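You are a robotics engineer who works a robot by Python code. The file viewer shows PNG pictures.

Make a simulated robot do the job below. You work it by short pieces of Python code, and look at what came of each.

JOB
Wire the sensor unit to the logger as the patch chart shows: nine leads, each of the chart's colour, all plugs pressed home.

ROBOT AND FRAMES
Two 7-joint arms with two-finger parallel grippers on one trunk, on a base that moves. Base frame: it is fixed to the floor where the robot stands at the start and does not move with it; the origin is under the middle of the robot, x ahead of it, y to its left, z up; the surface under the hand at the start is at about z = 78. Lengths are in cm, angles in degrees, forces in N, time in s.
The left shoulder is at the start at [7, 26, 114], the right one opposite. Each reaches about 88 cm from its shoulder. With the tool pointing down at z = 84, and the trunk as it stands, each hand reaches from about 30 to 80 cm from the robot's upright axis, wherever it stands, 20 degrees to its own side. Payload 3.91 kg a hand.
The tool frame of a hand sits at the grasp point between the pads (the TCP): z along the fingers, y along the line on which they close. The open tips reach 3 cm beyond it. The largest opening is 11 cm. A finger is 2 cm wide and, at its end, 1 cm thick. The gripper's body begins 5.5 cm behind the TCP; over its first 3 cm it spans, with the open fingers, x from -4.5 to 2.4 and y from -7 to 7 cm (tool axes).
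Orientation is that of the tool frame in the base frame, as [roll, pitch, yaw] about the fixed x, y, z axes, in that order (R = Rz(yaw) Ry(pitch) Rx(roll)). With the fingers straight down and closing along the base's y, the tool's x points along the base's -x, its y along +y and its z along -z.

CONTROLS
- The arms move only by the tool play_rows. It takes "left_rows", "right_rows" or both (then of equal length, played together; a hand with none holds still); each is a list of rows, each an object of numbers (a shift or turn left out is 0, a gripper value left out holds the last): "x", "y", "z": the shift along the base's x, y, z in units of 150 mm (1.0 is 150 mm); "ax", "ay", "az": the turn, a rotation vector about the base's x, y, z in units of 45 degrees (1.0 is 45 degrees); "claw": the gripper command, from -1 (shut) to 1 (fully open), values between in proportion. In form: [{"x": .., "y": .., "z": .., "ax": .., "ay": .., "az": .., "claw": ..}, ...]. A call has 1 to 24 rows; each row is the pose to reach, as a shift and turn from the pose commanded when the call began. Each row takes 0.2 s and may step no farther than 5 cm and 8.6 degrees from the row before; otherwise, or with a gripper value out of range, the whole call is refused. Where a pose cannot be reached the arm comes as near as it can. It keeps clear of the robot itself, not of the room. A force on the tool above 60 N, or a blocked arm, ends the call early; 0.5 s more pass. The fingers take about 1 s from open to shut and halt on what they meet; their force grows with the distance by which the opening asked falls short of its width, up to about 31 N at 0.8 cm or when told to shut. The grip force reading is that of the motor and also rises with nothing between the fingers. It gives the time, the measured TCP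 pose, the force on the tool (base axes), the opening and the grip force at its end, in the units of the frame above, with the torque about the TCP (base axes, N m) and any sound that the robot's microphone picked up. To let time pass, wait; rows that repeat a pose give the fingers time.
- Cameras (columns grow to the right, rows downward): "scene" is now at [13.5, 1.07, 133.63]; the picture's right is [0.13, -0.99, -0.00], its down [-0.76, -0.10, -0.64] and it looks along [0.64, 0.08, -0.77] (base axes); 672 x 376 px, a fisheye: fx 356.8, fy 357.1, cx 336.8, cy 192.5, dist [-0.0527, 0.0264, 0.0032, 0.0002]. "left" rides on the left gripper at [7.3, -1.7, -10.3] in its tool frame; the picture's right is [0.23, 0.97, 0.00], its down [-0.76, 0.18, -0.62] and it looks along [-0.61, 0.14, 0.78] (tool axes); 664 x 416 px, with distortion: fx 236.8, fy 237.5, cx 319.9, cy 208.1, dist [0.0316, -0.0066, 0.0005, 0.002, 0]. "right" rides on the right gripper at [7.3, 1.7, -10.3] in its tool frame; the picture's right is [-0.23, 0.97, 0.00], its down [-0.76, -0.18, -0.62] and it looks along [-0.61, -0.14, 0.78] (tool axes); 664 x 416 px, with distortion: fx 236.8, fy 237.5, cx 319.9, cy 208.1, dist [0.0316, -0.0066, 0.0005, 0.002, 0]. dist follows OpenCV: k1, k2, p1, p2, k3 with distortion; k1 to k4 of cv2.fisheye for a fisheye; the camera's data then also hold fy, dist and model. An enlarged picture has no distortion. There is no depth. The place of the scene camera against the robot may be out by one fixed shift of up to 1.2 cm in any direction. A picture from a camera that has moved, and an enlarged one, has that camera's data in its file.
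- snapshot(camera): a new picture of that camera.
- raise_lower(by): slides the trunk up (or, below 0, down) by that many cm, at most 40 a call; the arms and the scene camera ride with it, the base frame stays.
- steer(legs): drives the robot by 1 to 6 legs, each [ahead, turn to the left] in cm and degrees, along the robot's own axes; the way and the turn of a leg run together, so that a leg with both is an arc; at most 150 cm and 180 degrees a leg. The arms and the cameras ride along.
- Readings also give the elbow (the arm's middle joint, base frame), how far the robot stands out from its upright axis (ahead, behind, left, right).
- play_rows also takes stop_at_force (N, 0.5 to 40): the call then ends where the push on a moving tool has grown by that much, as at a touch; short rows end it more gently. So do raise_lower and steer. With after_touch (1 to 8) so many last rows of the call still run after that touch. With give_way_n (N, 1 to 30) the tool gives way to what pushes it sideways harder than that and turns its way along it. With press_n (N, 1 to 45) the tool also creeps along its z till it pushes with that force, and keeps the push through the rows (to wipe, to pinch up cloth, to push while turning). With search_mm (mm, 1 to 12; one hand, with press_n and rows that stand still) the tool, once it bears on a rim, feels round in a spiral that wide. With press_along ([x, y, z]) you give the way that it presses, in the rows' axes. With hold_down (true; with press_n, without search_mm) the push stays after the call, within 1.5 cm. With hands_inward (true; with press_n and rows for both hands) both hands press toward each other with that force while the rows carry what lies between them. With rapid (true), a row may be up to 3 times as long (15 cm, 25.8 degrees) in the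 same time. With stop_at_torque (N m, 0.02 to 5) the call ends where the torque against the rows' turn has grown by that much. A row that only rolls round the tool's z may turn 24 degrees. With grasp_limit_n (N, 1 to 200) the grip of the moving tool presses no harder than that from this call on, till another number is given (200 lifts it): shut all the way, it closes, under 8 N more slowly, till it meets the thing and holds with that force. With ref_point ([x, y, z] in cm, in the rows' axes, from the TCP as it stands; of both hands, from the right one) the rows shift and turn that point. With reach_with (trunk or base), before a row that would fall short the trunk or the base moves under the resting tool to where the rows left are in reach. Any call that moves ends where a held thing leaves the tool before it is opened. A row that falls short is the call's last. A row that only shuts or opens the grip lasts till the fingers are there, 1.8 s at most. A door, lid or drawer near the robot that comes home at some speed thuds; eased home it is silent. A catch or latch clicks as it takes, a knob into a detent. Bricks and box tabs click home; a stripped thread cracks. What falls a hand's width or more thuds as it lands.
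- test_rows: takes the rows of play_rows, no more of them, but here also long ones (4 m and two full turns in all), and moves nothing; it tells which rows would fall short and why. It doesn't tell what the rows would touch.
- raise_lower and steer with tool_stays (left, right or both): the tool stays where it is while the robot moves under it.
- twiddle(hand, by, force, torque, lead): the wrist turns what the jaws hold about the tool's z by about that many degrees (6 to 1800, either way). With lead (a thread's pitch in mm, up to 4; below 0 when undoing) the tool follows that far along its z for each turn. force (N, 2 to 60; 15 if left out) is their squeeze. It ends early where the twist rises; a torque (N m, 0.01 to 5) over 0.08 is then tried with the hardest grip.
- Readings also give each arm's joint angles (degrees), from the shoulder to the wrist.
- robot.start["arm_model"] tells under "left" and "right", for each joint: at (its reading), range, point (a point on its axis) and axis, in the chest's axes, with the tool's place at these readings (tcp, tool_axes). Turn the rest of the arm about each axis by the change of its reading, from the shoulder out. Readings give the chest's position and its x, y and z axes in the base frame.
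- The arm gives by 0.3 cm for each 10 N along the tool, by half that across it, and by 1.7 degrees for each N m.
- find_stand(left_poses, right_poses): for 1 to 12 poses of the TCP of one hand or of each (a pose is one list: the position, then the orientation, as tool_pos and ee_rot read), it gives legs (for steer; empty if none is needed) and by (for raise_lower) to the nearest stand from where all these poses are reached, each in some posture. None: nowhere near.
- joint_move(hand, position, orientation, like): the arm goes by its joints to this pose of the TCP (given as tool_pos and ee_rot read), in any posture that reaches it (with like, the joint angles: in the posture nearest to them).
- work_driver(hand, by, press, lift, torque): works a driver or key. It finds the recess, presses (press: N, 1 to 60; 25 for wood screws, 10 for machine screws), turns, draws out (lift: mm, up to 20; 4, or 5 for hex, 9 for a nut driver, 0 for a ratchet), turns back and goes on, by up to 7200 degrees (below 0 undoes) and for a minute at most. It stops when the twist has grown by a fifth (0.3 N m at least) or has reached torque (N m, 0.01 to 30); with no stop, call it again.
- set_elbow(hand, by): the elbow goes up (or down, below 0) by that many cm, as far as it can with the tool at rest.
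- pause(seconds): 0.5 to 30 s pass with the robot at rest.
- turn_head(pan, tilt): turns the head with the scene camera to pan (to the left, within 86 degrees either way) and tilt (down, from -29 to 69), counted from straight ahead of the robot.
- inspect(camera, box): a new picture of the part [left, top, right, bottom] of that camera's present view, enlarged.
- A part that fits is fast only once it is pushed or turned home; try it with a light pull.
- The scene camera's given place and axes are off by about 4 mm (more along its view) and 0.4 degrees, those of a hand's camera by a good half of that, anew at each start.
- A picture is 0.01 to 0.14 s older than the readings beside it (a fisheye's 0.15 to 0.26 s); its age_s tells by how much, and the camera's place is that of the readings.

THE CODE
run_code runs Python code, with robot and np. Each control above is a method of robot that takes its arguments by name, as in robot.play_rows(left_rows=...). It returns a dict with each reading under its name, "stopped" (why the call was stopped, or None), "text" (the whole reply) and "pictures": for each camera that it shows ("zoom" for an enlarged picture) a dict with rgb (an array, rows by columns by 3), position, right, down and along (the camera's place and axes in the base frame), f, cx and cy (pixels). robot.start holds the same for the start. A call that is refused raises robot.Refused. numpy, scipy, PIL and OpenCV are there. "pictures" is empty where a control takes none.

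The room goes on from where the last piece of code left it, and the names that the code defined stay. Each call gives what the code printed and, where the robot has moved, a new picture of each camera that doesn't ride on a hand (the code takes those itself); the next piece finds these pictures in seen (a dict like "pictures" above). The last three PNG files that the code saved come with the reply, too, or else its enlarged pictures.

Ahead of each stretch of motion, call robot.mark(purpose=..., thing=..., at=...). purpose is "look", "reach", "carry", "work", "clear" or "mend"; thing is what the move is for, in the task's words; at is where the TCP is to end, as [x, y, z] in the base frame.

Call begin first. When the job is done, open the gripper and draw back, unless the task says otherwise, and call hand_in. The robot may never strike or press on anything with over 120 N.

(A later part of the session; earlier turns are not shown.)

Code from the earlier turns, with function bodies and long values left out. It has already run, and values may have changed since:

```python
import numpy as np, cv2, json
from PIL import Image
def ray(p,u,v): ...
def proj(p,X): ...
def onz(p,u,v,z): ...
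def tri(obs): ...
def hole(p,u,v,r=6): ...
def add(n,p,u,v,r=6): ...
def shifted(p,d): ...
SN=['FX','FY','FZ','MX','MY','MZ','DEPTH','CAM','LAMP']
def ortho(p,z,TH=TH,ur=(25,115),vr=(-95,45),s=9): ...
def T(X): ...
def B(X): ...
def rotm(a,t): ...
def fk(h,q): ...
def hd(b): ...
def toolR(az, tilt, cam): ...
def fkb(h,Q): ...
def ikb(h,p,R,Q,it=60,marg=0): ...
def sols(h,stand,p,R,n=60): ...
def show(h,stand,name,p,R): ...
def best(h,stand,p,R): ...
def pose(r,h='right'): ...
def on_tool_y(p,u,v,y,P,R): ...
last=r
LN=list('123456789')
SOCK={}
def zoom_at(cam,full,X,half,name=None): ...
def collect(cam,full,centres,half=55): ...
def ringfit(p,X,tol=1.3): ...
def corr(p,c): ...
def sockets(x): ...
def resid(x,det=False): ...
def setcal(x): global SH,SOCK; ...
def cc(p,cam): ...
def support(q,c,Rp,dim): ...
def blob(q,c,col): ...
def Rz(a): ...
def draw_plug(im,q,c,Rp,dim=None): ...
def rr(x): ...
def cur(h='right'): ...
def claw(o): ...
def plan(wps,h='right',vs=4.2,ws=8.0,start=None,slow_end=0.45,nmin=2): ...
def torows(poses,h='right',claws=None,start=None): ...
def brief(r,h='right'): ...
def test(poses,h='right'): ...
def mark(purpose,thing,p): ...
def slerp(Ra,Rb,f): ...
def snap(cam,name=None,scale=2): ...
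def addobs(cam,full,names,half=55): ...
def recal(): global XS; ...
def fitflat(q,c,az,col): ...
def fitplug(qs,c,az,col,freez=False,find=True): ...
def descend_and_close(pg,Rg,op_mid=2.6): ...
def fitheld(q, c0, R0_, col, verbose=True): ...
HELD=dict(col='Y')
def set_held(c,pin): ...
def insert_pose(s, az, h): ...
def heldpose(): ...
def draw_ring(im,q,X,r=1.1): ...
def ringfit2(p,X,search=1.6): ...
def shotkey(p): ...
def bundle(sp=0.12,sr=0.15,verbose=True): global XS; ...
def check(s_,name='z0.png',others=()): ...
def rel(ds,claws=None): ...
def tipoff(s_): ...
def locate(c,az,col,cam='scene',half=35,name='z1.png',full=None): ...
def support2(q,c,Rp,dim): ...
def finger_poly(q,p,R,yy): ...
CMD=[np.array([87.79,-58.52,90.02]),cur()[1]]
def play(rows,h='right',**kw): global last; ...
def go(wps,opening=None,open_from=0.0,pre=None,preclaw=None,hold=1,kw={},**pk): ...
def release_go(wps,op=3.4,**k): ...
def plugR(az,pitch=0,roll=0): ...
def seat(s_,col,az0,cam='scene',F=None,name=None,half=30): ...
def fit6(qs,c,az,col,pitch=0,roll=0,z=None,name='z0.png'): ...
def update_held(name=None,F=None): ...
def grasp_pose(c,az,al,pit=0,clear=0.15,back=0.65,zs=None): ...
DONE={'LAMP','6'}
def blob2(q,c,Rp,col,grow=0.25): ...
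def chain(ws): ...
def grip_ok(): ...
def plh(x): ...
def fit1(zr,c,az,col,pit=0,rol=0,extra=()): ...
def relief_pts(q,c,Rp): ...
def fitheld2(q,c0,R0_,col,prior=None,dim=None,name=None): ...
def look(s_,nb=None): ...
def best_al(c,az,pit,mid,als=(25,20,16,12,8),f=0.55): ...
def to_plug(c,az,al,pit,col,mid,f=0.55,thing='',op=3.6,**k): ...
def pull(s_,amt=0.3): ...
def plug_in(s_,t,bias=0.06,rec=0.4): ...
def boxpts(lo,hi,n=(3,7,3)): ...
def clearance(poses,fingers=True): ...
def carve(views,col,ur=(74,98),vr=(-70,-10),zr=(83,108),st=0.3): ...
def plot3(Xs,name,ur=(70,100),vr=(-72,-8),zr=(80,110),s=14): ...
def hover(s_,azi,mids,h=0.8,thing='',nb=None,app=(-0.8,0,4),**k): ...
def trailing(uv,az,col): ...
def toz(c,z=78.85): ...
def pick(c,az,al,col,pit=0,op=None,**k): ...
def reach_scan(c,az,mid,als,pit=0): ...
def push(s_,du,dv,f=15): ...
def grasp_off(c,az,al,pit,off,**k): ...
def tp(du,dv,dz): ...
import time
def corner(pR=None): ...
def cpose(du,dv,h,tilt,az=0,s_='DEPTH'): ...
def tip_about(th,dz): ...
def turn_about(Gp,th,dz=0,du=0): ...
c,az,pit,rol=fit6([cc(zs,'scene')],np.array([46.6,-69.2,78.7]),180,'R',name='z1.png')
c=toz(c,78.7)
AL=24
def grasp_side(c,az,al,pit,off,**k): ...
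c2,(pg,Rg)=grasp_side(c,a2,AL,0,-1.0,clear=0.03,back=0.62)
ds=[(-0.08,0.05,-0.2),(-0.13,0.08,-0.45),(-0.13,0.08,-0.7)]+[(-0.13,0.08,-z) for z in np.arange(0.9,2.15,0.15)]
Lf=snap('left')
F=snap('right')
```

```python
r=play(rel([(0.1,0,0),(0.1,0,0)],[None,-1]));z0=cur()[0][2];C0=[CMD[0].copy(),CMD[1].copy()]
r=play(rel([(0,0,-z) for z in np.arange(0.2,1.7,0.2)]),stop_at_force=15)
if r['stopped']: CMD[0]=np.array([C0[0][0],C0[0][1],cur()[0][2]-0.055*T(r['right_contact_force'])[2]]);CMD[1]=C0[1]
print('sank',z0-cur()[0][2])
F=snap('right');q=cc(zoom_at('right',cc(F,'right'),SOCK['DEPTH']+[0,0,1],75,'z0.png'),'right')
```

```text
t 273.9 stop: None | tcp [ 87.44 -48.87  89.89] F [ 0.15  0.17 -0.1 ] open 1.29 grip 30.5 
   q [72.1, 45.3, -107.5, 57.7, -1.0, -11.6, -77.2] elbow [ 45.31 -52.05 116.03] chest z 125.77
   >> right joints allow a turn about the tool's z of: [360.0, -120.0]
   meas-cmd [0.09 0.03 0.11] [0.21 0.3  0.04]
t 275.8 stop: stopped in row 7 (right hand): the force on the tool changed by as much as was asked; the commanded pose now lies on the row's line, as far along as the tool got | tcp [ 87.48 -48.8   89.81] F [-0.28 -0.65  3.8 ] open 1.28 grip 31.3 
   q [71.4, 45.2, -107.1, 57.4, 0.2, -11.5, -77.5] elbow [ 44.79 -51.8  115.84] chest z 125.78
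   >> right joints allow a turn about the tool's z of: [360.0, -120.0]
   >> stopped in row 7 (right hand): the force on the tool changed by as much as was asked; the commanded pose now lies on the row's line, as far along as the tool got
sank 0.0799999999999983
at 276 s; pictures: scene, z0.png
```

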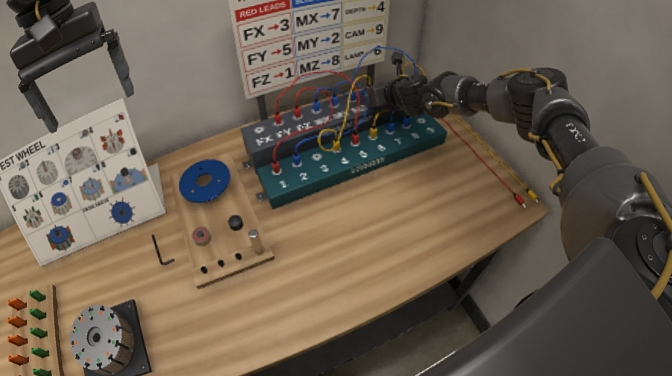

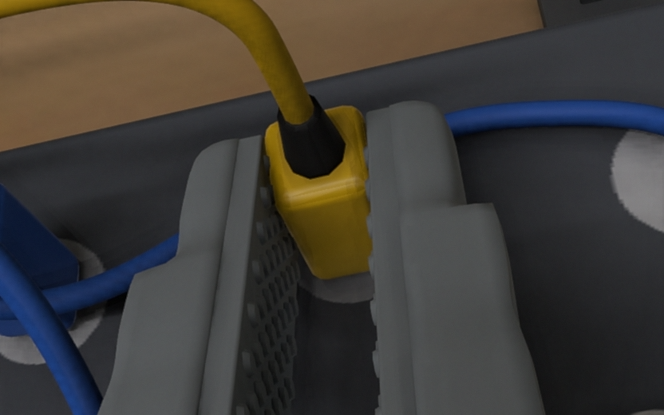

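```python
p,R=cur()
w=[(p+[-2.2,0,2.2],R),(p+[-7,0.3,5.5],R),(p+[-14,0,7.5],slerp(R,Rg,0.1)),(np.array([57,-60,96.]),slerp(R,Rg,0.65)),(pg+[0,0,4.5],Rg)]
pl=plan(w,vs=3.8);print(len(pl),clearance(pl))
mark('reach','plug of the red lead for FX-3',pg)
r=release_go(w,op=2.8,opening=4.8,open_from=0.55,vs=3.8)
F=snap('right','r.png',1.5);zr=zoom_at('right',cc(F,'right'),c,70)
c,az,pit,rol=fit1(zr,c,az,'R',0)
S=snap('scene','s.png',2)
```

```text
16 {'sensor': (5.2, 0), 'wall': (2.5, 15)}
t 280.4 stop: None | tcp [ 47.88 -68.1   85.76] F [-0.04  0.22  0.3 ] open 4.76 grip 0.0 
   q [83.1, 57.1, -127.2, 50.0, -78.4, 21.1, -99.9] elbow [ 40.11 -57.63 121.31] chest z 125.98
   >> right joints allow a turn about the tool's z of: [270.0, -80.0]
   meas-cmd [0.12 0.1  0.08] [ 0.54  0.22 -0.17]
   rows 19
  plug [ 46.36 -69.29  78.69] az,pitch,roll [179.85   3.67   0.36] lowest 77.92 resid 0.008 []
at 280 s; pictures: scene, r.png, z0.png, s.png
```

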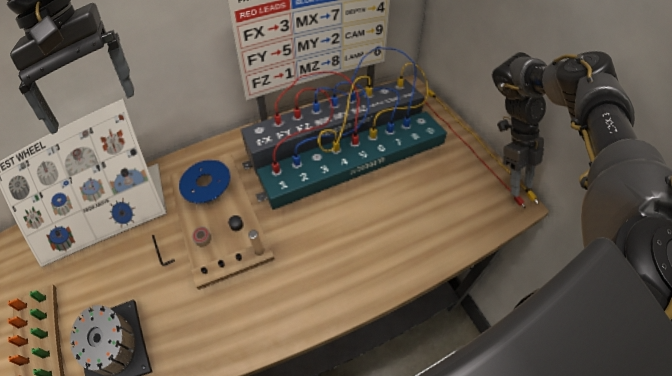

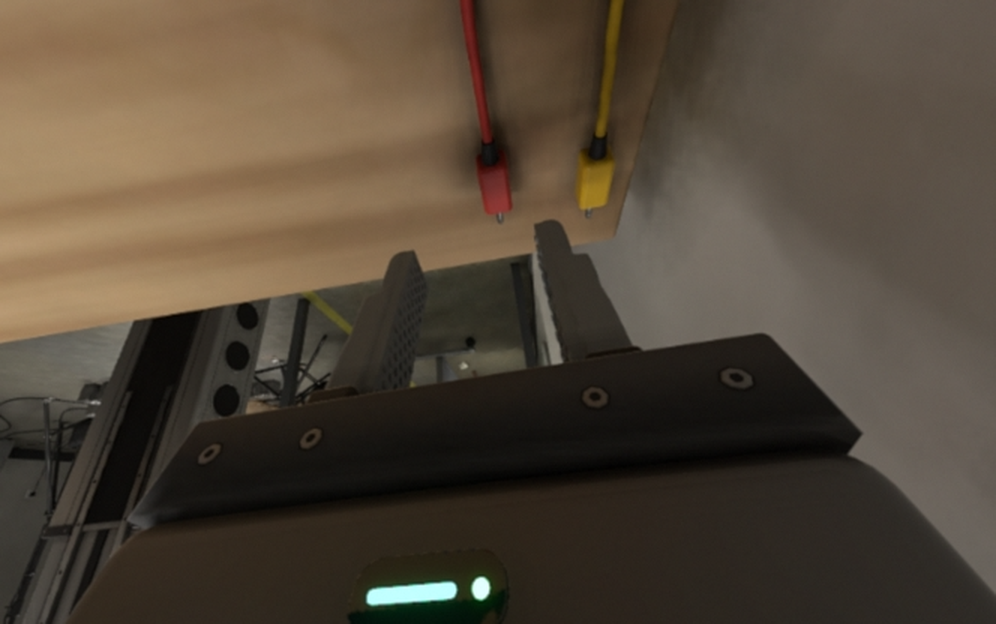

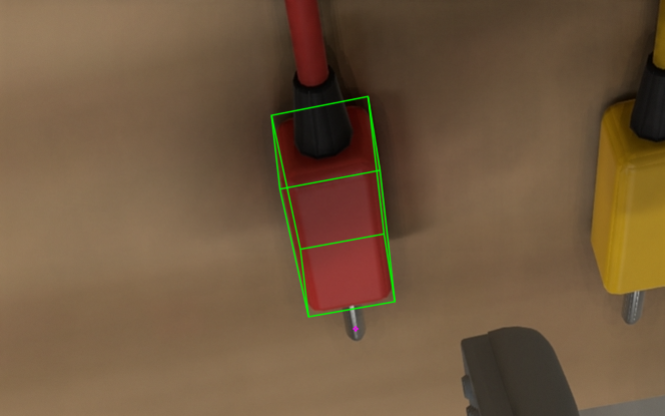

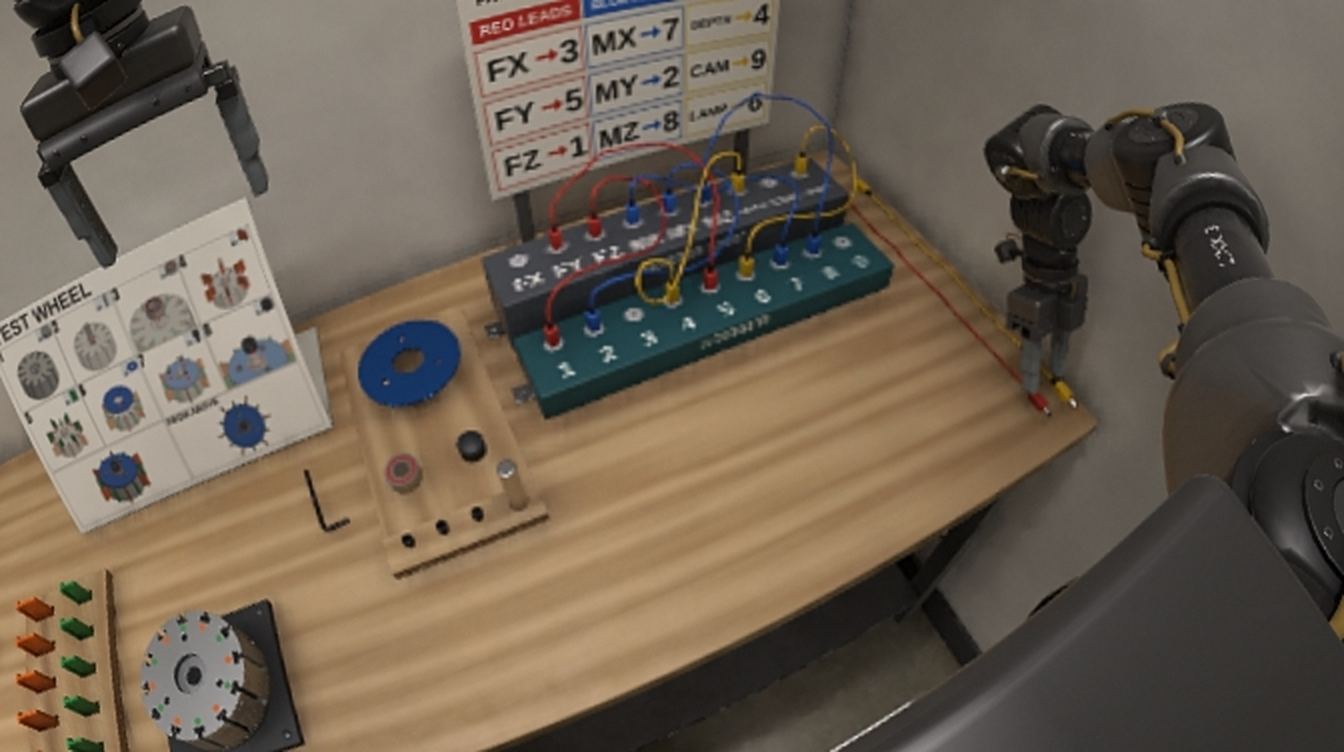

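```python
COLS={'FX':'R','FY':'R','FZ':'R','MX':'B','MY':'B','MZ':'B','DEPTH':'Y','CAM':'Y','LAMP':'Y','1':'R','2':'B','3':'R','4':'Y','5':'R','6':'Y','7':'B','8':'B','9':'Y'}
def sheet(cam,socks,name,half=9,n=5,sz=260,F=None,gain=1.25):
    F=snap(cam) if F is None else F;ims=[]
    for s_ in socks:
        try: q=cc(zoom_at(cam,cc(F,cam),SOCK[s_]+[0,0,1.0],half),cam)
        except Exception as e: print(s_,e);continue
        im=np.clip(q['rgb']*gain,0,255).astype(np.uint8);H,W=im.shape[:2]
        a=proj(q,B((SOCK[s_]+[0,0,1.0])[None]))[0];h=min(H,W)//2;x0=int(np.clip(a[0]-h,0,W-2*h));y0=int(np.clip(a[1]-h,0,H-2*h))
        im=cv2.resize(im[y0:y0+2*h,x0:x0+2*h],(sz,sz),interpolation=cv2.INTER_AREA);cv2.putText(im,s_,(4,20),0,0.6,(255,255,255),2);ims.append(im)
    while len(ims)%n: ims.append(np.zeros((sz,sz,3),np.uint8))
    Image.fromarray(np.concatenate([np.concatenate(ims[i:i+n],1) for i in range(0,len(ims),n)],0)).save(name)
done=[s_ for s_ in SN+LN if s_ in DONE]
sheet('scene',done,'z1.png',half=9)
sheet('left',[s_ for s_ in done if s_ not in('7','8','LAMP')],'z2.png',half=14)
for s_ in done:
    seat(s_,COLS[s_],0,'scene',S,None,14)
zy=zoom_at('right',cc(F,'right'),np.array([45.9,-74,78.7]),70)
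cy,azy,_,_=fit1(zy,np.array([45.9,-74,78.7]),180,'Y',0)
```

```text
seat FY scene gap -0.03 [0.01 0.13] az -1 resid 0.022
  seat FZ scene gap -0.04 [0.02 0.12] az -2 resid 0.026
  seat MX scene gap 0.06 [0.02 0.1 ] az 1 resid 0.030
  seat MY scene gap 0.04 [0.02 0.09] az -2 resid 0.051
  seat MZ scene gap -0.38 [-0.   -0.15] az 4 resid 0.150
  seat DEPTH scene gap -0.08 [0.07 0.05] az -6 resid 0.071
  seat LAMP scene gap 0.03 [0.12 0.03] az -17 resid 0.046
  seat 1 scene gap 0.00 [0.01 0.11] az 8 resid 0.031
  seat 2 scene gap -0.01 [0.01 0.11] az 7 resid 0.023
  seat 4 scene gap 0.17 [0.   0.09] az 27 resid 0.192
  seat 5 scene gap -0.01 [0.05 0.1 ] az -7 resid 0.035
  seat 6 scene gap -0.12 [0.12 0.04] az -7 resid 0.053
  seat 7 scene gap -0.03 [0.03 0.07] az 2 resid 0.037
  seat 8 scene gap -0.01 [0.04 0.09] az 2 resid 0.033
  plug [ 45.54 -74.01  78.72] az,pitch,roll [181.75   4.75   1.18] lowest 77.91 resid 0.009 []
at 280 s; pictures: z1.png, z2.png, z0.png
```

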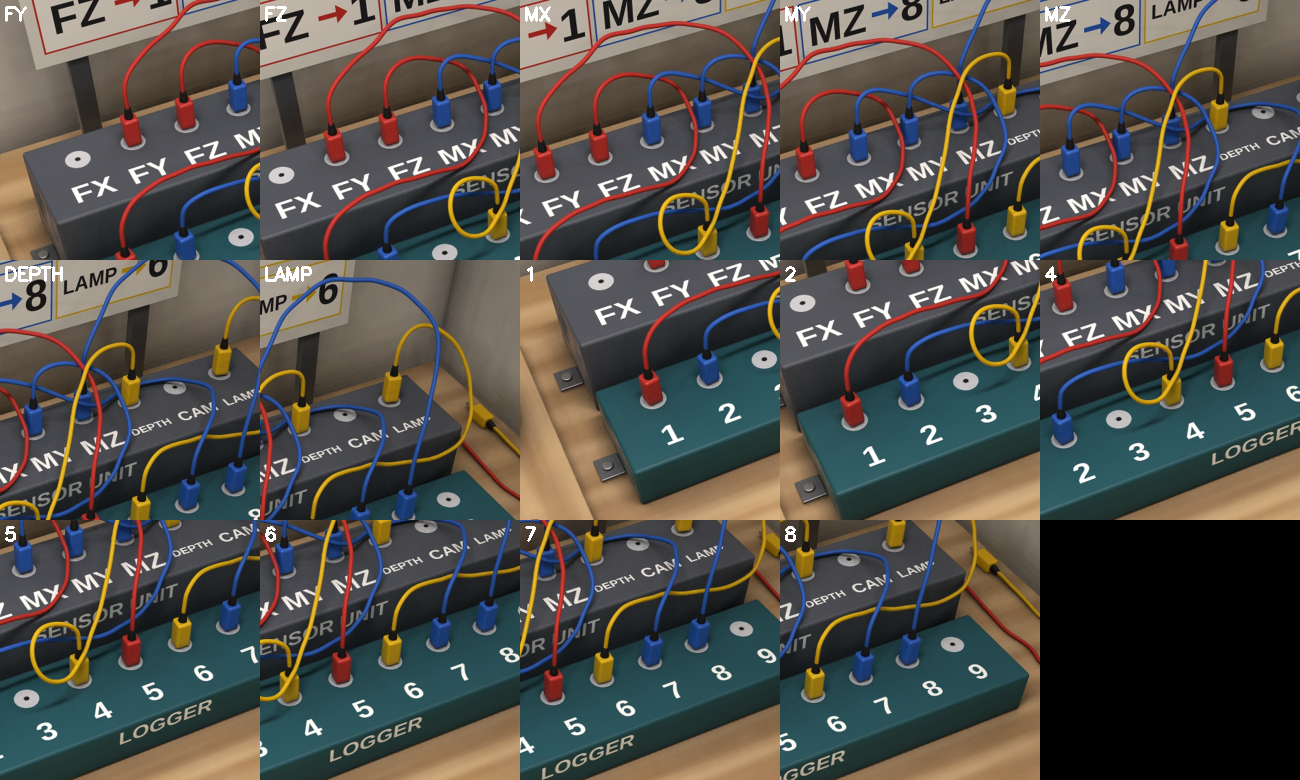

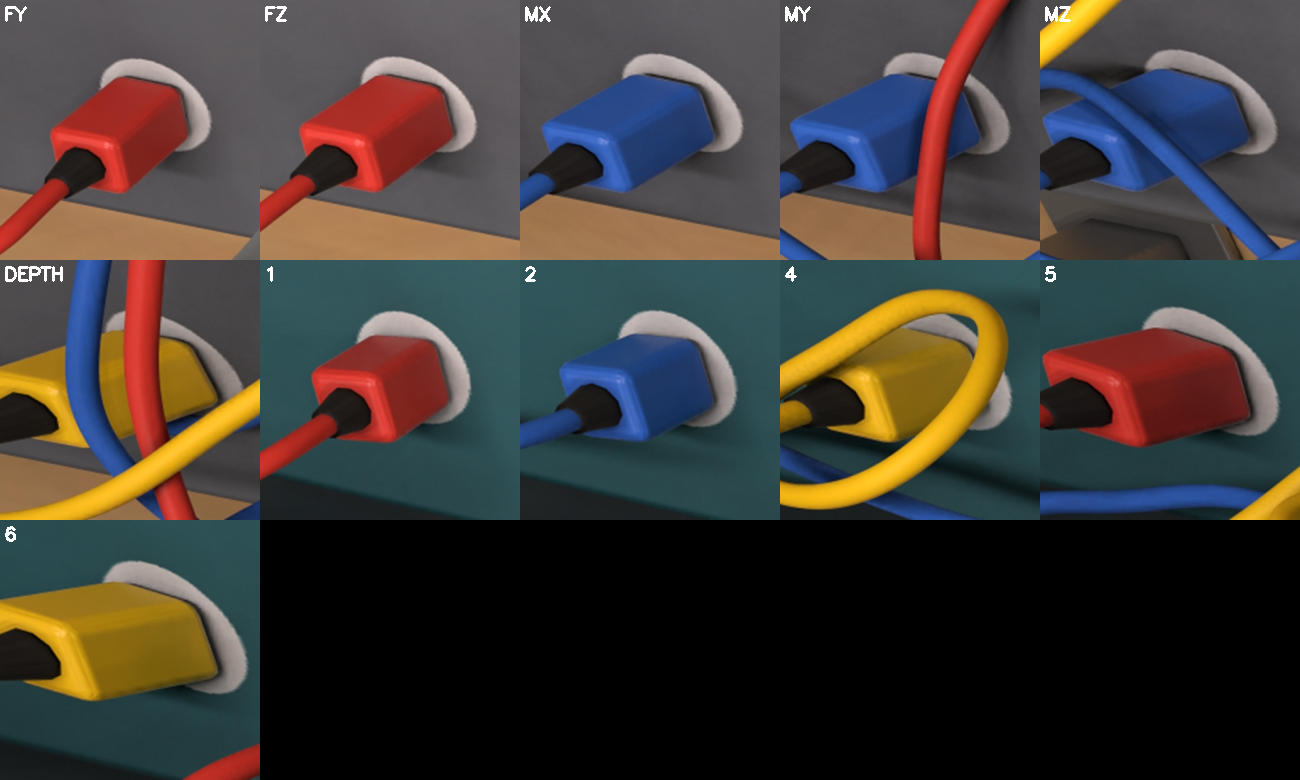

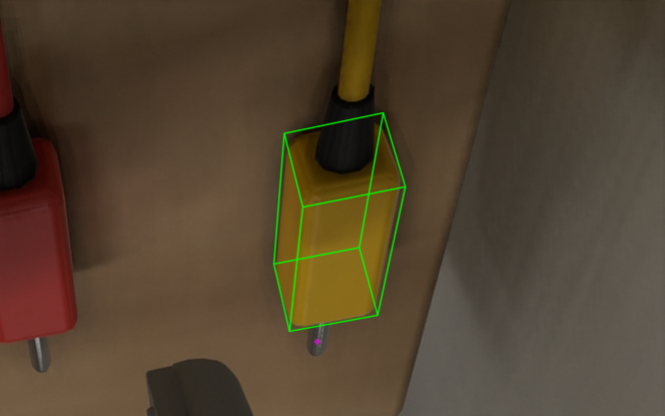

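```python
c=np.array([46.38,-69.27,78.7]);a2=182
c2,(pg,Rg)=grasp_side(c,a2,AL,0,-0.9,clear=0.03,back=0.62);print(clearance([(pg,Rg)]))
pick(c2,a2,AL,'R',0,clear=0.03,back=0.62)
update_held('z0.png',snap('right'))
def tract(poses,q0,L=45.5):
    q=np.array(q0,float);out=[]
    for (pa,Ra),(pb,Rb) in zip(poses[:-1],poses[1:]):
        for f in np.linspace(0,1,6)[1:]:
            Rm=slerp(Ra,Rb,f);x=pa+(pb-pa)*f+Rm@HELD['c'];ax=Rm@HELD['a']
            e=x-4*ax;d=np.r_[q,78.7]-e;ang=np.arccos(np.clip(np.dot(d/np.linalg.norm(d),-ax),-1,1))
            Le=L-4-2.2*(ang-np.sin(ang))-0.18*(e[2]-78.7);Rh=np.sqrt(max(Le**2-(e[2]-78.7)**2,1));v=q-e[:2];n=np.linalg.norm(v)
            if n>Rh: q=e[:2]+v/n*Rh
        out.append(np.r_[q,np.degrees(np.arctan2(*(q-e[:2])[::-1]))])
    return np.array(out)
p,R=cur();pi_,Ri=insert_pose('3',0,0.9)
for mids in ([(*(p+[-1.5,0.5,4]),0),(35,-64,90,0),(33,-48,92,0.15),(42,-29,93,0.55),(60,-25,92,1)],[(*(p+[-1.5,0.5,4]),0),(36,-65,92,0),(36,-48,93,0.1),(45,-26,93,0.5),(62,-24,92,1)],[(*(p+[-1.5,0.5,4]),0),(30,-66,90,0),(33,-55,93,0.05),(42,-35,93,0.4),(60,-27,92,1)]):
    w=[(np.array(m[:3],float),slerp(R,Ri,m[3])) for m in mids]+[(pi_+[-3,0,3],Ri),(pi_,Ri)]
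    pl=plan(w);print(len(pl),clearance(pl),chain(pl[::-1][::2][::-1])[:400]);print(tract([(p,R)]+pl,(92,-69))[::2])
```

```text
{'wall': (2.4, 0)}
t 282.6 stop: None | tcp [ 47.85 -68.42  81.14] F [ 0.31 -0.39  0.1 ] open 1.29 grip 31.6 
   q [75.0, 52.9, -127.3, 42.3, -72.6, 24.9, -99.7] elbow [ 41.15 -55.91 117.76] chest z 125.98
   >> right joints allow a turn about the tool's z of: [280.0, -80.0]
   meas-cmd [ 0.23 -0.03  0.02] [ 0.19  0.15 -0.19]
   off the aim [ 0.15 -0.1  -0.04]
  held centre [-0.37  0.    2.84] pin [-0.91  0.    0.41] phi 66.0
  in hand: centre [-0.27 -0.12  2.66] shift [-0.01 -0.17 -0.03  0.31 -0.04  0.03] resid 0.010 n 23 relief 19
  phi 65.7 finger corner behind face 0.59
25 {'logger': (4.3, 24), 'wall': (2.5, 0)} right hand would fall short: row 6, 7, 8, 9, 10, 11 (row 6: joint 3, 4 at its end (1 is at the shoulder); short by 6.0 cm and 9.0 degrees; another posture of the arm reaches the last pose; with reach_with the robot looks for a place from which the rows are in reach)
[[  90.93  -68.98   -1.33]
 [  83.28  -68.66   -3.21]
 [  75.59  -67.97   -7.86]
 [  72.13  -67.09  -19.2 ]
 [  68.42  -65.31  -30.49]
 [  65.47  -63.07  -42.54]
 [  62.99  -60.17  -55.  ]
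 [  62.02  -58.5   -64.78]
 [  61.72  -57.7   -73.36]
 [  61.63  -57.24  -84.98]
 [  61.63  -57.24  -99.38]
 [  61.63  -57.24 -114.1 ]
 [  61.63  -57.24 -120.07]]
26 {'logger': (4.3, 25), 'wall': (2.5, 0)} right hand would fall short: row 3, 6, 7, 8, 9, 10, 11 (row 3: joint 3, 5 at its end (1 is at the shoulder); short by 1.3 cm and 0.0 degrees; another posture of the arm reaches the last pose; with reach_with the robot looks for a place from which the rows are in reach)
[[  90.89  -68.98   -1.36]
 [  83.48  -68.69   -2.74]
 [  76.19  -68.15   -7.17]
 [  74.1   -67.6   -19.37]
 [  70.83  -65.99  -30.92]
 [  67.7   -63.6   -42.55]
 [  64.85  -60.29  -54.3 ]
 [  63.09  -57.27  -65.04]
 [  62.89  -56.76  -71.93]
 [  62.78  -56.31  -79.17]
 [  62.77  -56.2   -90.9 ]
 [  62.77  -56.2  -105.38]
 [  62.77  -56.2  -117.49]]
27 {'logger': (4.3, 26), 'wall': (2.5, 0)} right hand would fall short: row 4, 5, 6, 7, 8, 9, 10, 11, 12 (row 4: joint 3, 5 at its end (1 is at the shoulder); short by 4.5 cm and 1.0 degrees; another posture of the arm reaches the last pose; with reach_with the robot looks for a place from which the rows are in reach)
[[  90.96  -68.98   -1.38]
 [  83.37  -68.72   -2.19]
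 [  74.88  -68.37   -2.57]
 [  71.13  -68.12   -9.85]
 [  70.67  -67.97  -22.06]
 [  69.41  -67.23  -34.54]
 [  67.23  -65.29  -46.86]
 [  65.7   -63.29  -57.58]
 [  64.86  -61.74  -64.77]
 [  64.25  -60.19  -71.5 ]
 [  63.98  -59.11  -80.96]
 [  63.98  -59.11  -95.1 ]
 [  63.98  -59.11 -109.22]
 [  63.98  -59.11 -115.11]]
at 283 s; pictures: scene, pick.png, z0.png
```

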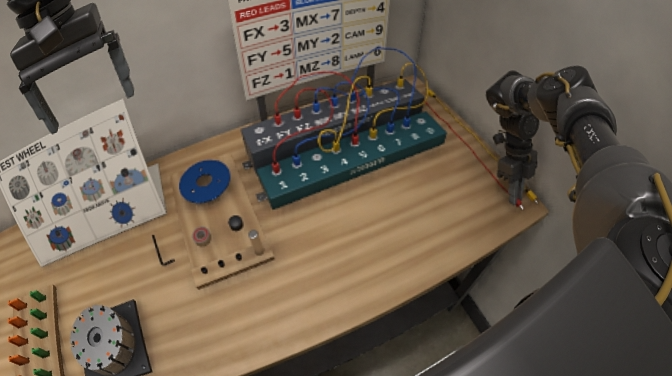

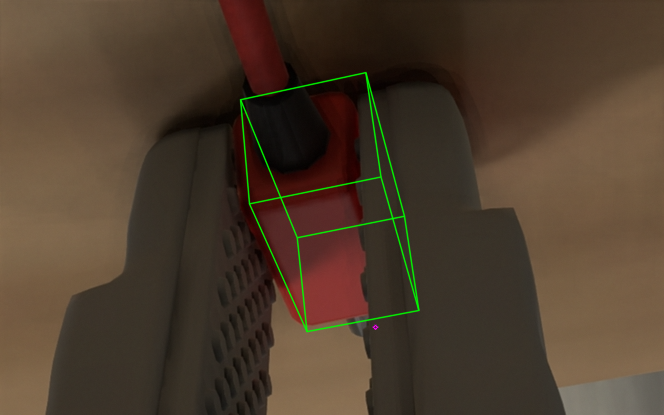

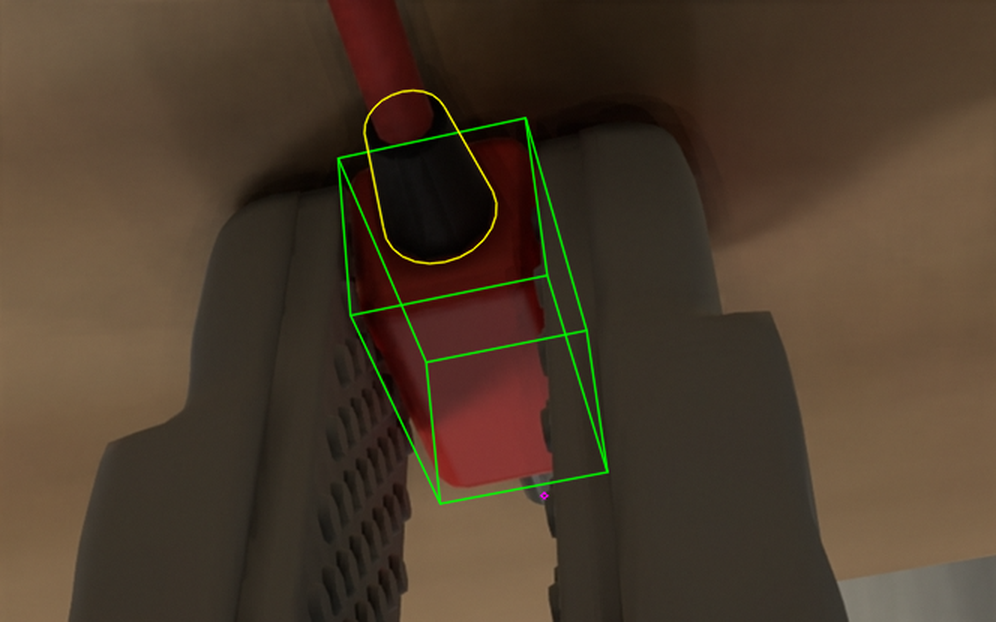

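```python
cands=[[(*(p+[-1.5,0.5,3]),0),(35,-65,86,0.15),(35,-52,85,0.2),(44,-34,86,0.3),(56,-24,90,0.7),(66,-25,91,1)],
[(*(p+[-1.5,0.5,3]),0),(34,-66,88,0.15),(38,-54,88,0.15),(47,-38,89,0.3),(58,-26,91,0.75)],
[(*(p+[-1.5,0.5,3]),0),(33,-66,90,0.2),(41,-54,90,0.2),(50,-38,91,0.4),(60,-27,92,0.8)],
[(*(p+[-1.5,0.5,3]),0),(36,-66,96,0.15),(42,-58,98,0.25),(52,-40,97,0.5),(62,-28,94,0.9)],
]
for mids in cands:
    w=[(np.array(m[:3],float),slerp(R,Ri,m[3])) for m in mids]+[(pi_+[-3,0,2.5],Ri),(pi_,Ri)]
    pl=plan(w);print(len(pl),clearance(pl),chain(pl[::-1][::2][::-1])[:200]);print(np.round(tract([(p,R)]+pl,(92,-69))[2::2].T))
```

```text
25 {'logger': (4.3, 24), 'wall': (2.6, 0)} right hand would fall short: row 12, 13 (row 12: joint 3, 5 at its end (1 is at the shoulder); short by 7.1 cm and 0.0 degrees; another posture of the arm reaches the last pose; with reach_with the ro
[[  83.   78.   76.   74.   73.   71.   70.   68.   68.   68.   68.   68.]
 [ -69.  -68.  -68.  -67.  -66.  -64.  -61.  -58.  -58.  -58.  -58.  -58.]
 [  -3.   -9.  -20.  -31.  -43.  -54.  -65.  -73.  -80.  -88. -102. -109.]]
23 {'logger': (4.3, 22), 'wall': (2.6, 0)} every row is in reach
[[  83.   77.   77.   77.   76.   74.   72.   71.   71.   71.   71.]
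 [ -69.  -68.  -68.  -68.  -68.  -66.  -62.  -59.  -59.  -59.  -59.]
 [  -2.   -6.  -18.  -31.  -43.  -55.  -64.  -72.  -83.  -97. -104.]]
23 {'logger': (4.3, 22), 'wall': (2.6, 0)} every row is in reach
[[  83.   75.   75.   75.   75.   74.   72.   71.   70.   70.   70.]
 [ -69.  -68.  -68.  -68.  -68.  -68.  -64.  -60.  -59.  -59.  -59.]
 [  -2.   -4.  -15.  -28.  -42.  -54.  -65.  -73.  -84.  -97. -104.]]
22 {'logger': (4.3, 21), 'wall': (2.6, 0)} right hand would fall short: row 3, 4 (row 3: joint 3, 5 at its end (1 is at the shoulder); short by 5.2 cm and 9.0 degrees; another posture of the arm reaches the last pose; with reach_with the robot
[[  84.   75.   75.   75.   75.   73.   71.   70.   70.   70.]
 [ -69.  -68.  -68.  -68.  -68.  -66.  -61.  -58.  -58.  -58.]
 [  -2.   -3.  -15.  -29.  -44.  -58.  -69.  -78.  -92. -104.]]
at 283 s; pictures: scene
```

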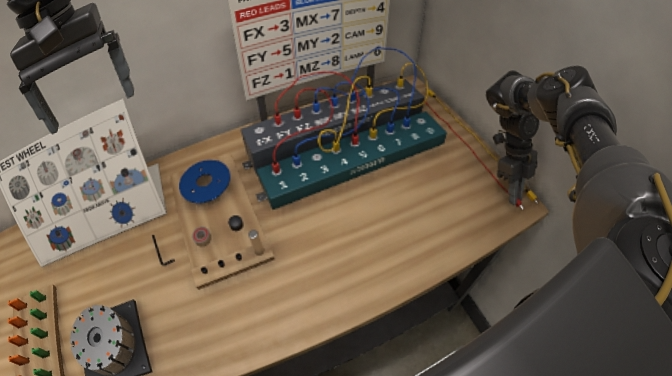

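```python
def Rfy(f,yaw,R,Ri): return Rz(yaw)@slerp(R,Ri,f)
def cornerd(tr):
    d1=np.linalg.norm(np.maximum(0,np.maximum([71.7,-63.6]-tr[:,:2],tr[:,:2]-[93,-13])),axis=1)
    d2=np.linalg.norm(np.maximum(0,np.maximum([74.5,-66.3]-tr[:,:2],tr[:,:2]-[77.5,-63])),axis=1)
    return min(d1.min(),d2.min())
rng=np.random.default_rng(0);res=[];t0=time.time()
while time.time()-t0<100:
    a=[rng.uniform(24,36),rng.uniform(-68,-62),rng.uniform(84,100),rng.uniform(0.05,0.5),rng.uniform(-30,30)]
    b=[rng.uniform(32,46),rng.uniform(-58,-44),rng.uniform(84,100),rng.uniform(0.05,0.5),rng.uniform(-30,30)]
    c_=[rng.uniform(44,58),rng.uniform(-36,-20),rng.uniform(87,100),rng.uniform(0.2,0.8),rng.uniform(-25,25)]
    w=[(p+[-1.5,0.5,3],R)]+[(np.array(m[:3]),Rfy(m[3],m[4],R,Ri)) for m in (a,b,c_)]+[(pi_+[-4,0,2.5],Ri),(pi_,Ri)]
    pl=plan(w);tr=tract([(p,R)]+pl,(92,-69))
    if cornerd(tr)<2.2 or tr[-1,0]>66: continue
    if 'every row is in reach' not in chain(pl[::-1][::2][::-1]): continue
    cl=clearance(pl)
    if min(v[0] for v in cl.values())<2: continue
    res.append((len(pl),round(cornerd(tr),1),np.round(tr[-1]),np.round([a,b,c_],2).tolist()))
res.sort(key=lambda x:x[0]);print(len(res))
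for x in res[:8]: print(x)
```

```text
18
(24, np.float64(2.2), array([  65.,  -58., -114.]), [[32.42, -66.24, 96.28, 0.31, -24.37], [37.48, -56.97, 91.62, 0.24, -4.58], [52.21, -34.04, 99.14, 0.61, 16.19]])
(25, np.float64(2.3), array([  65.,  -61., -112.]), [[27.87, -66.87, 96.8, 0.34, -21.59], [40.21, -52.48, 99.17, 0.47, 4.83], [55.64, -31.66, 88.57, 0.71, -5.0]])
(26, np.float64(2.4), array([  65.,  -60., -114.]), [[31.23, -67.86, 99.5, 0.5, -22.59], [38.44, -56.09, 90.62, 0.37, -20.06], [56.95, -33.92, 96.86, 0.71, 0.22]])
(26, np.float64(2.3), array([  65.,  -60., -113.]), [[24.46, -65.92, 90.77, 0.25, -25.82], [45.85, -48.15, 95.02, 0.38, -20.06], [53.4, -33.01, 91.16, 0.56, 8.96]])
(27, np.float64(2.4), array([  65.,  -59., -114.]), [[27.51, -67.43, 89.85, 0.45, -28.31], [44.25, -51.59, 95.91, 0.29, -24.58], [54.27, -33.96, 99.29, 0.51, 7.27]])
(27, np.float64(2.2), array([  65.,  -61., -112.]), [[25.45, -67.05, 86.28, 0.26, -9.39], [34.07, -45.5, 88.11, 0.05, -11.1], [47.61, -29.66, 90.08, 0.4, 2.82]])
(27, np.float64(2.3), array([  63.,  -58., -117.]), [[27.47, -67.92, 93.98, 0.34, -10.4], [33.51, -55.15, 88.7, 0.32, -4.06], [54.45, -26.46, 91.68, 0.64, 23.34]])
(28, np.float64(2.3), array([  64.,  -60., -114.]), [[25.48, -65.93, 92.82, 0.29, -21.76], [43.63, -46.0, 97.73, 0.34, 15.77], [55.06, -28.04, 89.15, 0.43, 9.11]])
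at 283 s; pictures: scene
```

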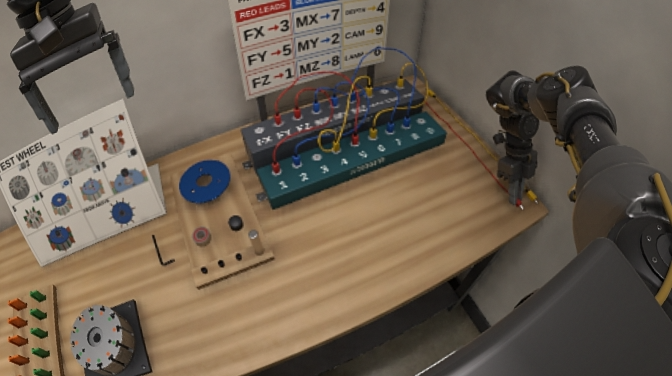

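```python
best=[]
for a in ([26,-66,93,0.3,-20],[26,-66.5,95,0.33,-22],[25,-66,92,0.27,-20]):
  for b in ([36,-53,91,0.28,-10],[37,-54,93,0.32,-12],[35,-54,90,0.3,-8],[39,-52,93,0.36,-10]):
    for c_ in ([50,-31,92,0.5,0],[52,-30,92,0.58,4],[50,-28,92,0.5,6]):
        w=[(p+[-1.5,0.5,3],R)]+[(np.array(m[:3],float),Rfy(m[3],m[4],R,Ri)) for m in (a,b,c_)]+[(pi_+[-4,0,2.5],Ri),(pi_,Ri)]
        pl=plan(w);tr=tract([(p,R)]+pl,(92,-69))
        ok='every row is in reach' in chain(pl[::-1][::2][::-1]) and 'every row is in reach' in chain(pl[:24])
        if ok: best.append((len(pl),round(cornerd(tr),1),np.round(tr[-1]),a,b,c_,clearance(pl)))
for x in best: print(x)
```

```text
(26, np.float64(2.2), array([  64.,  -60., -114.]), [26, -66, 93, 0.3, -20], [36, -53, 91, 0.28, -10], [50, -31, 92, 0.5, 0], {'logger': (4.3, 25), 'wall': (2.6, 0)})
(25, np.float64(2.3), array([  64.,  -60., -114.]), [26, -66, 93, 0.3, -20], [36, -53, 91, 0.28, -10], [52, -30, 92, 0.58, 4], {'logger': (4.3, 24), 'wall': (2.6, 0)})
(26, np.float64(2.3), array([  63.,  -60., -116.]), [26, -66, 93, 0.3, -20], [36, -53, 91, 0.28, -10], [50, -28, 92, 0.5, 6], {'logger': (4.3, 25), 'wall': (2.6, 0)})
(26, np.float64(2.2), array([  64.,  -60., -114.]), [26, -66, 93, 0.3, -20], [37, -54, 93, 0.32, -12], [50, -31, 92, 0.5, 0], {'logger': (4.3, 25), 'wall': (2.6, 0)})
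(25, np.float64(2.3), array([  64.,  -60., -114.]), [26, -66, 93, 0.3, -20], [37, -54, 93, 0.32, -12], [52, -30, 92, 0.58, 4], {'logger': (4.3, 24), 'wall': (2.6, 0)})
(26, np.float64(2.2), array([  64.,  -60., -114.]), [26, -66, 93, 0.3, -20], [35, -54, 90, 0.3, -8], [50, -31, 92, 0.5, 0], {'logger': (4.3, 25), 'wall': (2.6, 0)})
(25, np.float64(2.3), array([  64.,  -60., -114.]), [26, -66, 93, 0.3, -20], [35, -54, 90, 0.3, -8], [52, -30, 92, 0.58, 4], {'logger': (4.3, 24), 'wall': (2.6, 0)})
(26, np.float64(2.2), array([  64.,  -60., -114.]), [26, -66, 93, 0.3, -20], [39, -52, 93, 0.36, -10], [50, -31, 92, 0.5, 0], {'logger': (4.3, 25), 'wall': (2.6, 0)})
(25, np.float64(2.3), array([  64.,  -60., -114.]), [26, -66, 93, 0.3, -20], [39, -52, 93, 0.36, -10], [52, -30, 92, 0.58, 4], {'logger': (4.3, 24), 'wall': (2.6, 0)})
(26, np.float64(2.3), array([  63.,  -60., -116.]), [26, -66.5, 95, 0.33, -22], [36, -53, 91, 0.28, -10], [50, -31, 92, 0.5, 0], {'logger': (4.3, 25), 'wall': (2.6, 0)})
(26, np.float64(2.2), array([  63.,  -60., -116.]), [26, -66.5, 95, 0.33, -22], [36, -53, 91, 0.28, -10], [52, -30, 92, 0.58, 4], {'logger': (4.3, 25), 'wall': (2.6, 0)})
(27, np.float64(2.2), array([  62.,  -59., -118.]), [26, -66.5, 95, 0.33, -22], [36, -53, 91, 0.28, -10], [50, -28, 92, 0.5, 6], {'logger': (4.3, 26), 'wall': (2.6, 0)})
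(26, np.float64(2.3), array([  63.,  -60., -116.]), [26, -66.5, 95, 0.33, -22], [37, -54, 93, 0.32, -12], [50, -31, 92, 0.5, 0], {'logger': (4.3, 25), 'wall': (2.6, 0)})
(26, np.float64(2.2), array([  63.,  -60., -115.]), [26, -66.5, 95, 0.33, -22], [37, -54, 93, 0.32, -12], [52, -30, 92, 0.58, 4], {'logger': (4.3, 25), 'wall': (2.6, 0)})
(26, np.float64(2.3), array([  63.,  -60., -116.]), [26, -66.5, 95, 0.33, -22], [35, -54, 90, 0.3, -8], [50, -31, 92, 0.5, 0], {'logger': (4.3, 25), 'wall': (2.6, 0)})
(26, np.float64(2.2), array([  63.,  -60., -116.]), [26, -66.5, 95, 0.33, -22], [35, -54, 90, 0.3, -8], [52, -30, 92, 0.58, 4], {'logger': (4.3, 25), 'wall': (2.6, 0)})
(26, np.float64(2.3), array([  63.,  -60., -115.]), [26, -66.5, 95, 0.33, -22], [39, -52, 93, 0.36, -10], [50, -31, 92, 0.5, 0], {'logger': (4.3, 25), 'wall': (2.6, 0)})
(26, np.float64(2.2), array([  63.,  -60., -115.]), [26, -66.5, 95, 0.33, -22], [39, -52, 93, 0.36, -10], [52, -30, 92, 0.58, 4], {'logger': (4.3, 25), 'wall': (2.6, 0)})
(26, np.float64(2.2), array([  64.,  -60., -115.]), [25, -66, 92, 0.27, -20], [36, -53, 91, 0.28, -10], [50, -31, 92, 0.5, 0], {'logger': (4.3, 25), 'wall': (2.6, 0)})
(25, np.float64(2.3), array([  64.,  -60., -114.]), [25, -66, 92, 0.27, -20], [36, -53, 91, 0.28, -10], [52, -30, 92, 0.58, 4], {'logger': (4.3, 24), 'wall': (2.6, 0)})
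(27, np.float64(2.2), array([  63.,  -60., -117.]), [25, -66, 92, 0.27, -20], [36, -53, 91, 0.28, -10], [50, -28, 92, 0.5, 6], {'logger': (4.3, 26), 'wall': (2.6, 0)})
(26, np.float64(2.2), array([  64.,  -60., -115.]), [25, -66, 92, 0.27, -20], [37, -54, 93, 0.32, -12], [50, -31, 92, 0.5, 0], {'logger': (4.3, 25), 'wall': (2.6, 0)})
(26, np.float64(2.2), array([  64.,  -60., -115.]), [25, -66, 92, 0.27, -20], [37, -54, 93, 0.32, -12], [52, -30, 92, 0.58, 4], {'logger': (4.3, 25), 'wall': (2.6, 0)})
(26, np.float64(2.2), array([  64.,  -60., -115.]), [25, -66, 92, 0.27, -20], [35, -54, 90, 0.3, -8], [50, -31, 92, 0.5, 0], {'logger': (4.3, 25), 'wall': (2.6, 0)})
(26, np.float64(2.2), array([  64.,  -60., -115.]), [25, -66, 92, 0.27, -20], [35, -54, 90, 0.3, -8], [52, -30, 92, 0.58, 4], {'logger': (4.3, 25), 'wall': (2.6, 0)})
(26, np.float64(2.2), array([  64.,  -60., -114.]), [25, -66, 92, 0.27, -20], [39, -52, 93, 0.36, -10], [50, -31, 92, 0.5, 0], {'logger': (4.3, 25), 'wall': (2.6, 0)})
(26, np.float64(2.2), array([  64.,  -60., -115.]), [25, -66, 92, 0.27, -20], [39, -52, 93, 0.36, -10], [52, -30, 92, 0.58, 4], {'logger': (4.3, 25), 'wall': (2.6, 0)})
at 283 s; pictures: scene
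```

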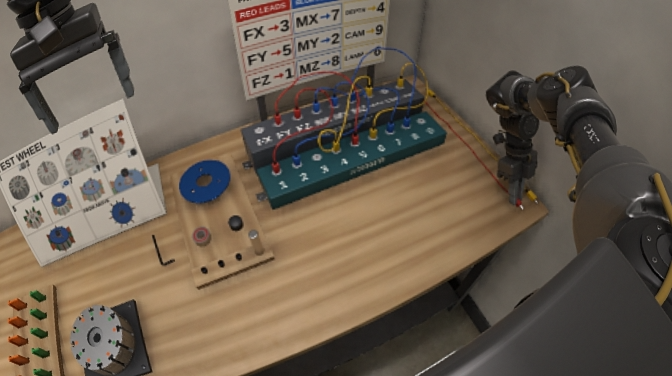

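```python
a,b,c_=[26,-66.5,95,0.33,-22],[36,-53,91,0.28,-10],[51,-30,92,0.55,3]
w=[(p+[-1.5,0.5,3],R)]+[(np.array(m[:3],float),Rfy(m[3],m[4],R,Ri)) for m in (a,b,c_)]+[(pi_+[-9.5,0,4],Ri)]
mark('carry','red plug to logger socket 3',insert_pose('3',0,-1.4)[0])
r=go(w[:2],vs=3.4,ws=6,hold=0)
if r is not None and not r['stopped']:
    print(grip_ok())
    r=go(w[2:],vs=3.8,ws=6.6)
F=snap('right','r.png',1.5);S=snap('scene','s.png',2);Lf=snap('left');ql=zoom_at('left',cc(Lf,'left'),SOCK['3']+[0,0,4],60,'z2.png')
```

```text
NOT MOVED: right hand would fall short: row 6, 7, 8, 9, 10 (row 6: joint 3, 5 at its end (1 is at the shoulder); short by 3.0 cm and 5.0 degrees; another posture of the arm reaches the last pose; with reach_with the robot looks for a place from which the rows are in reach)
at 283 s; pictures: scene, r.png, s.png, z2.png
```

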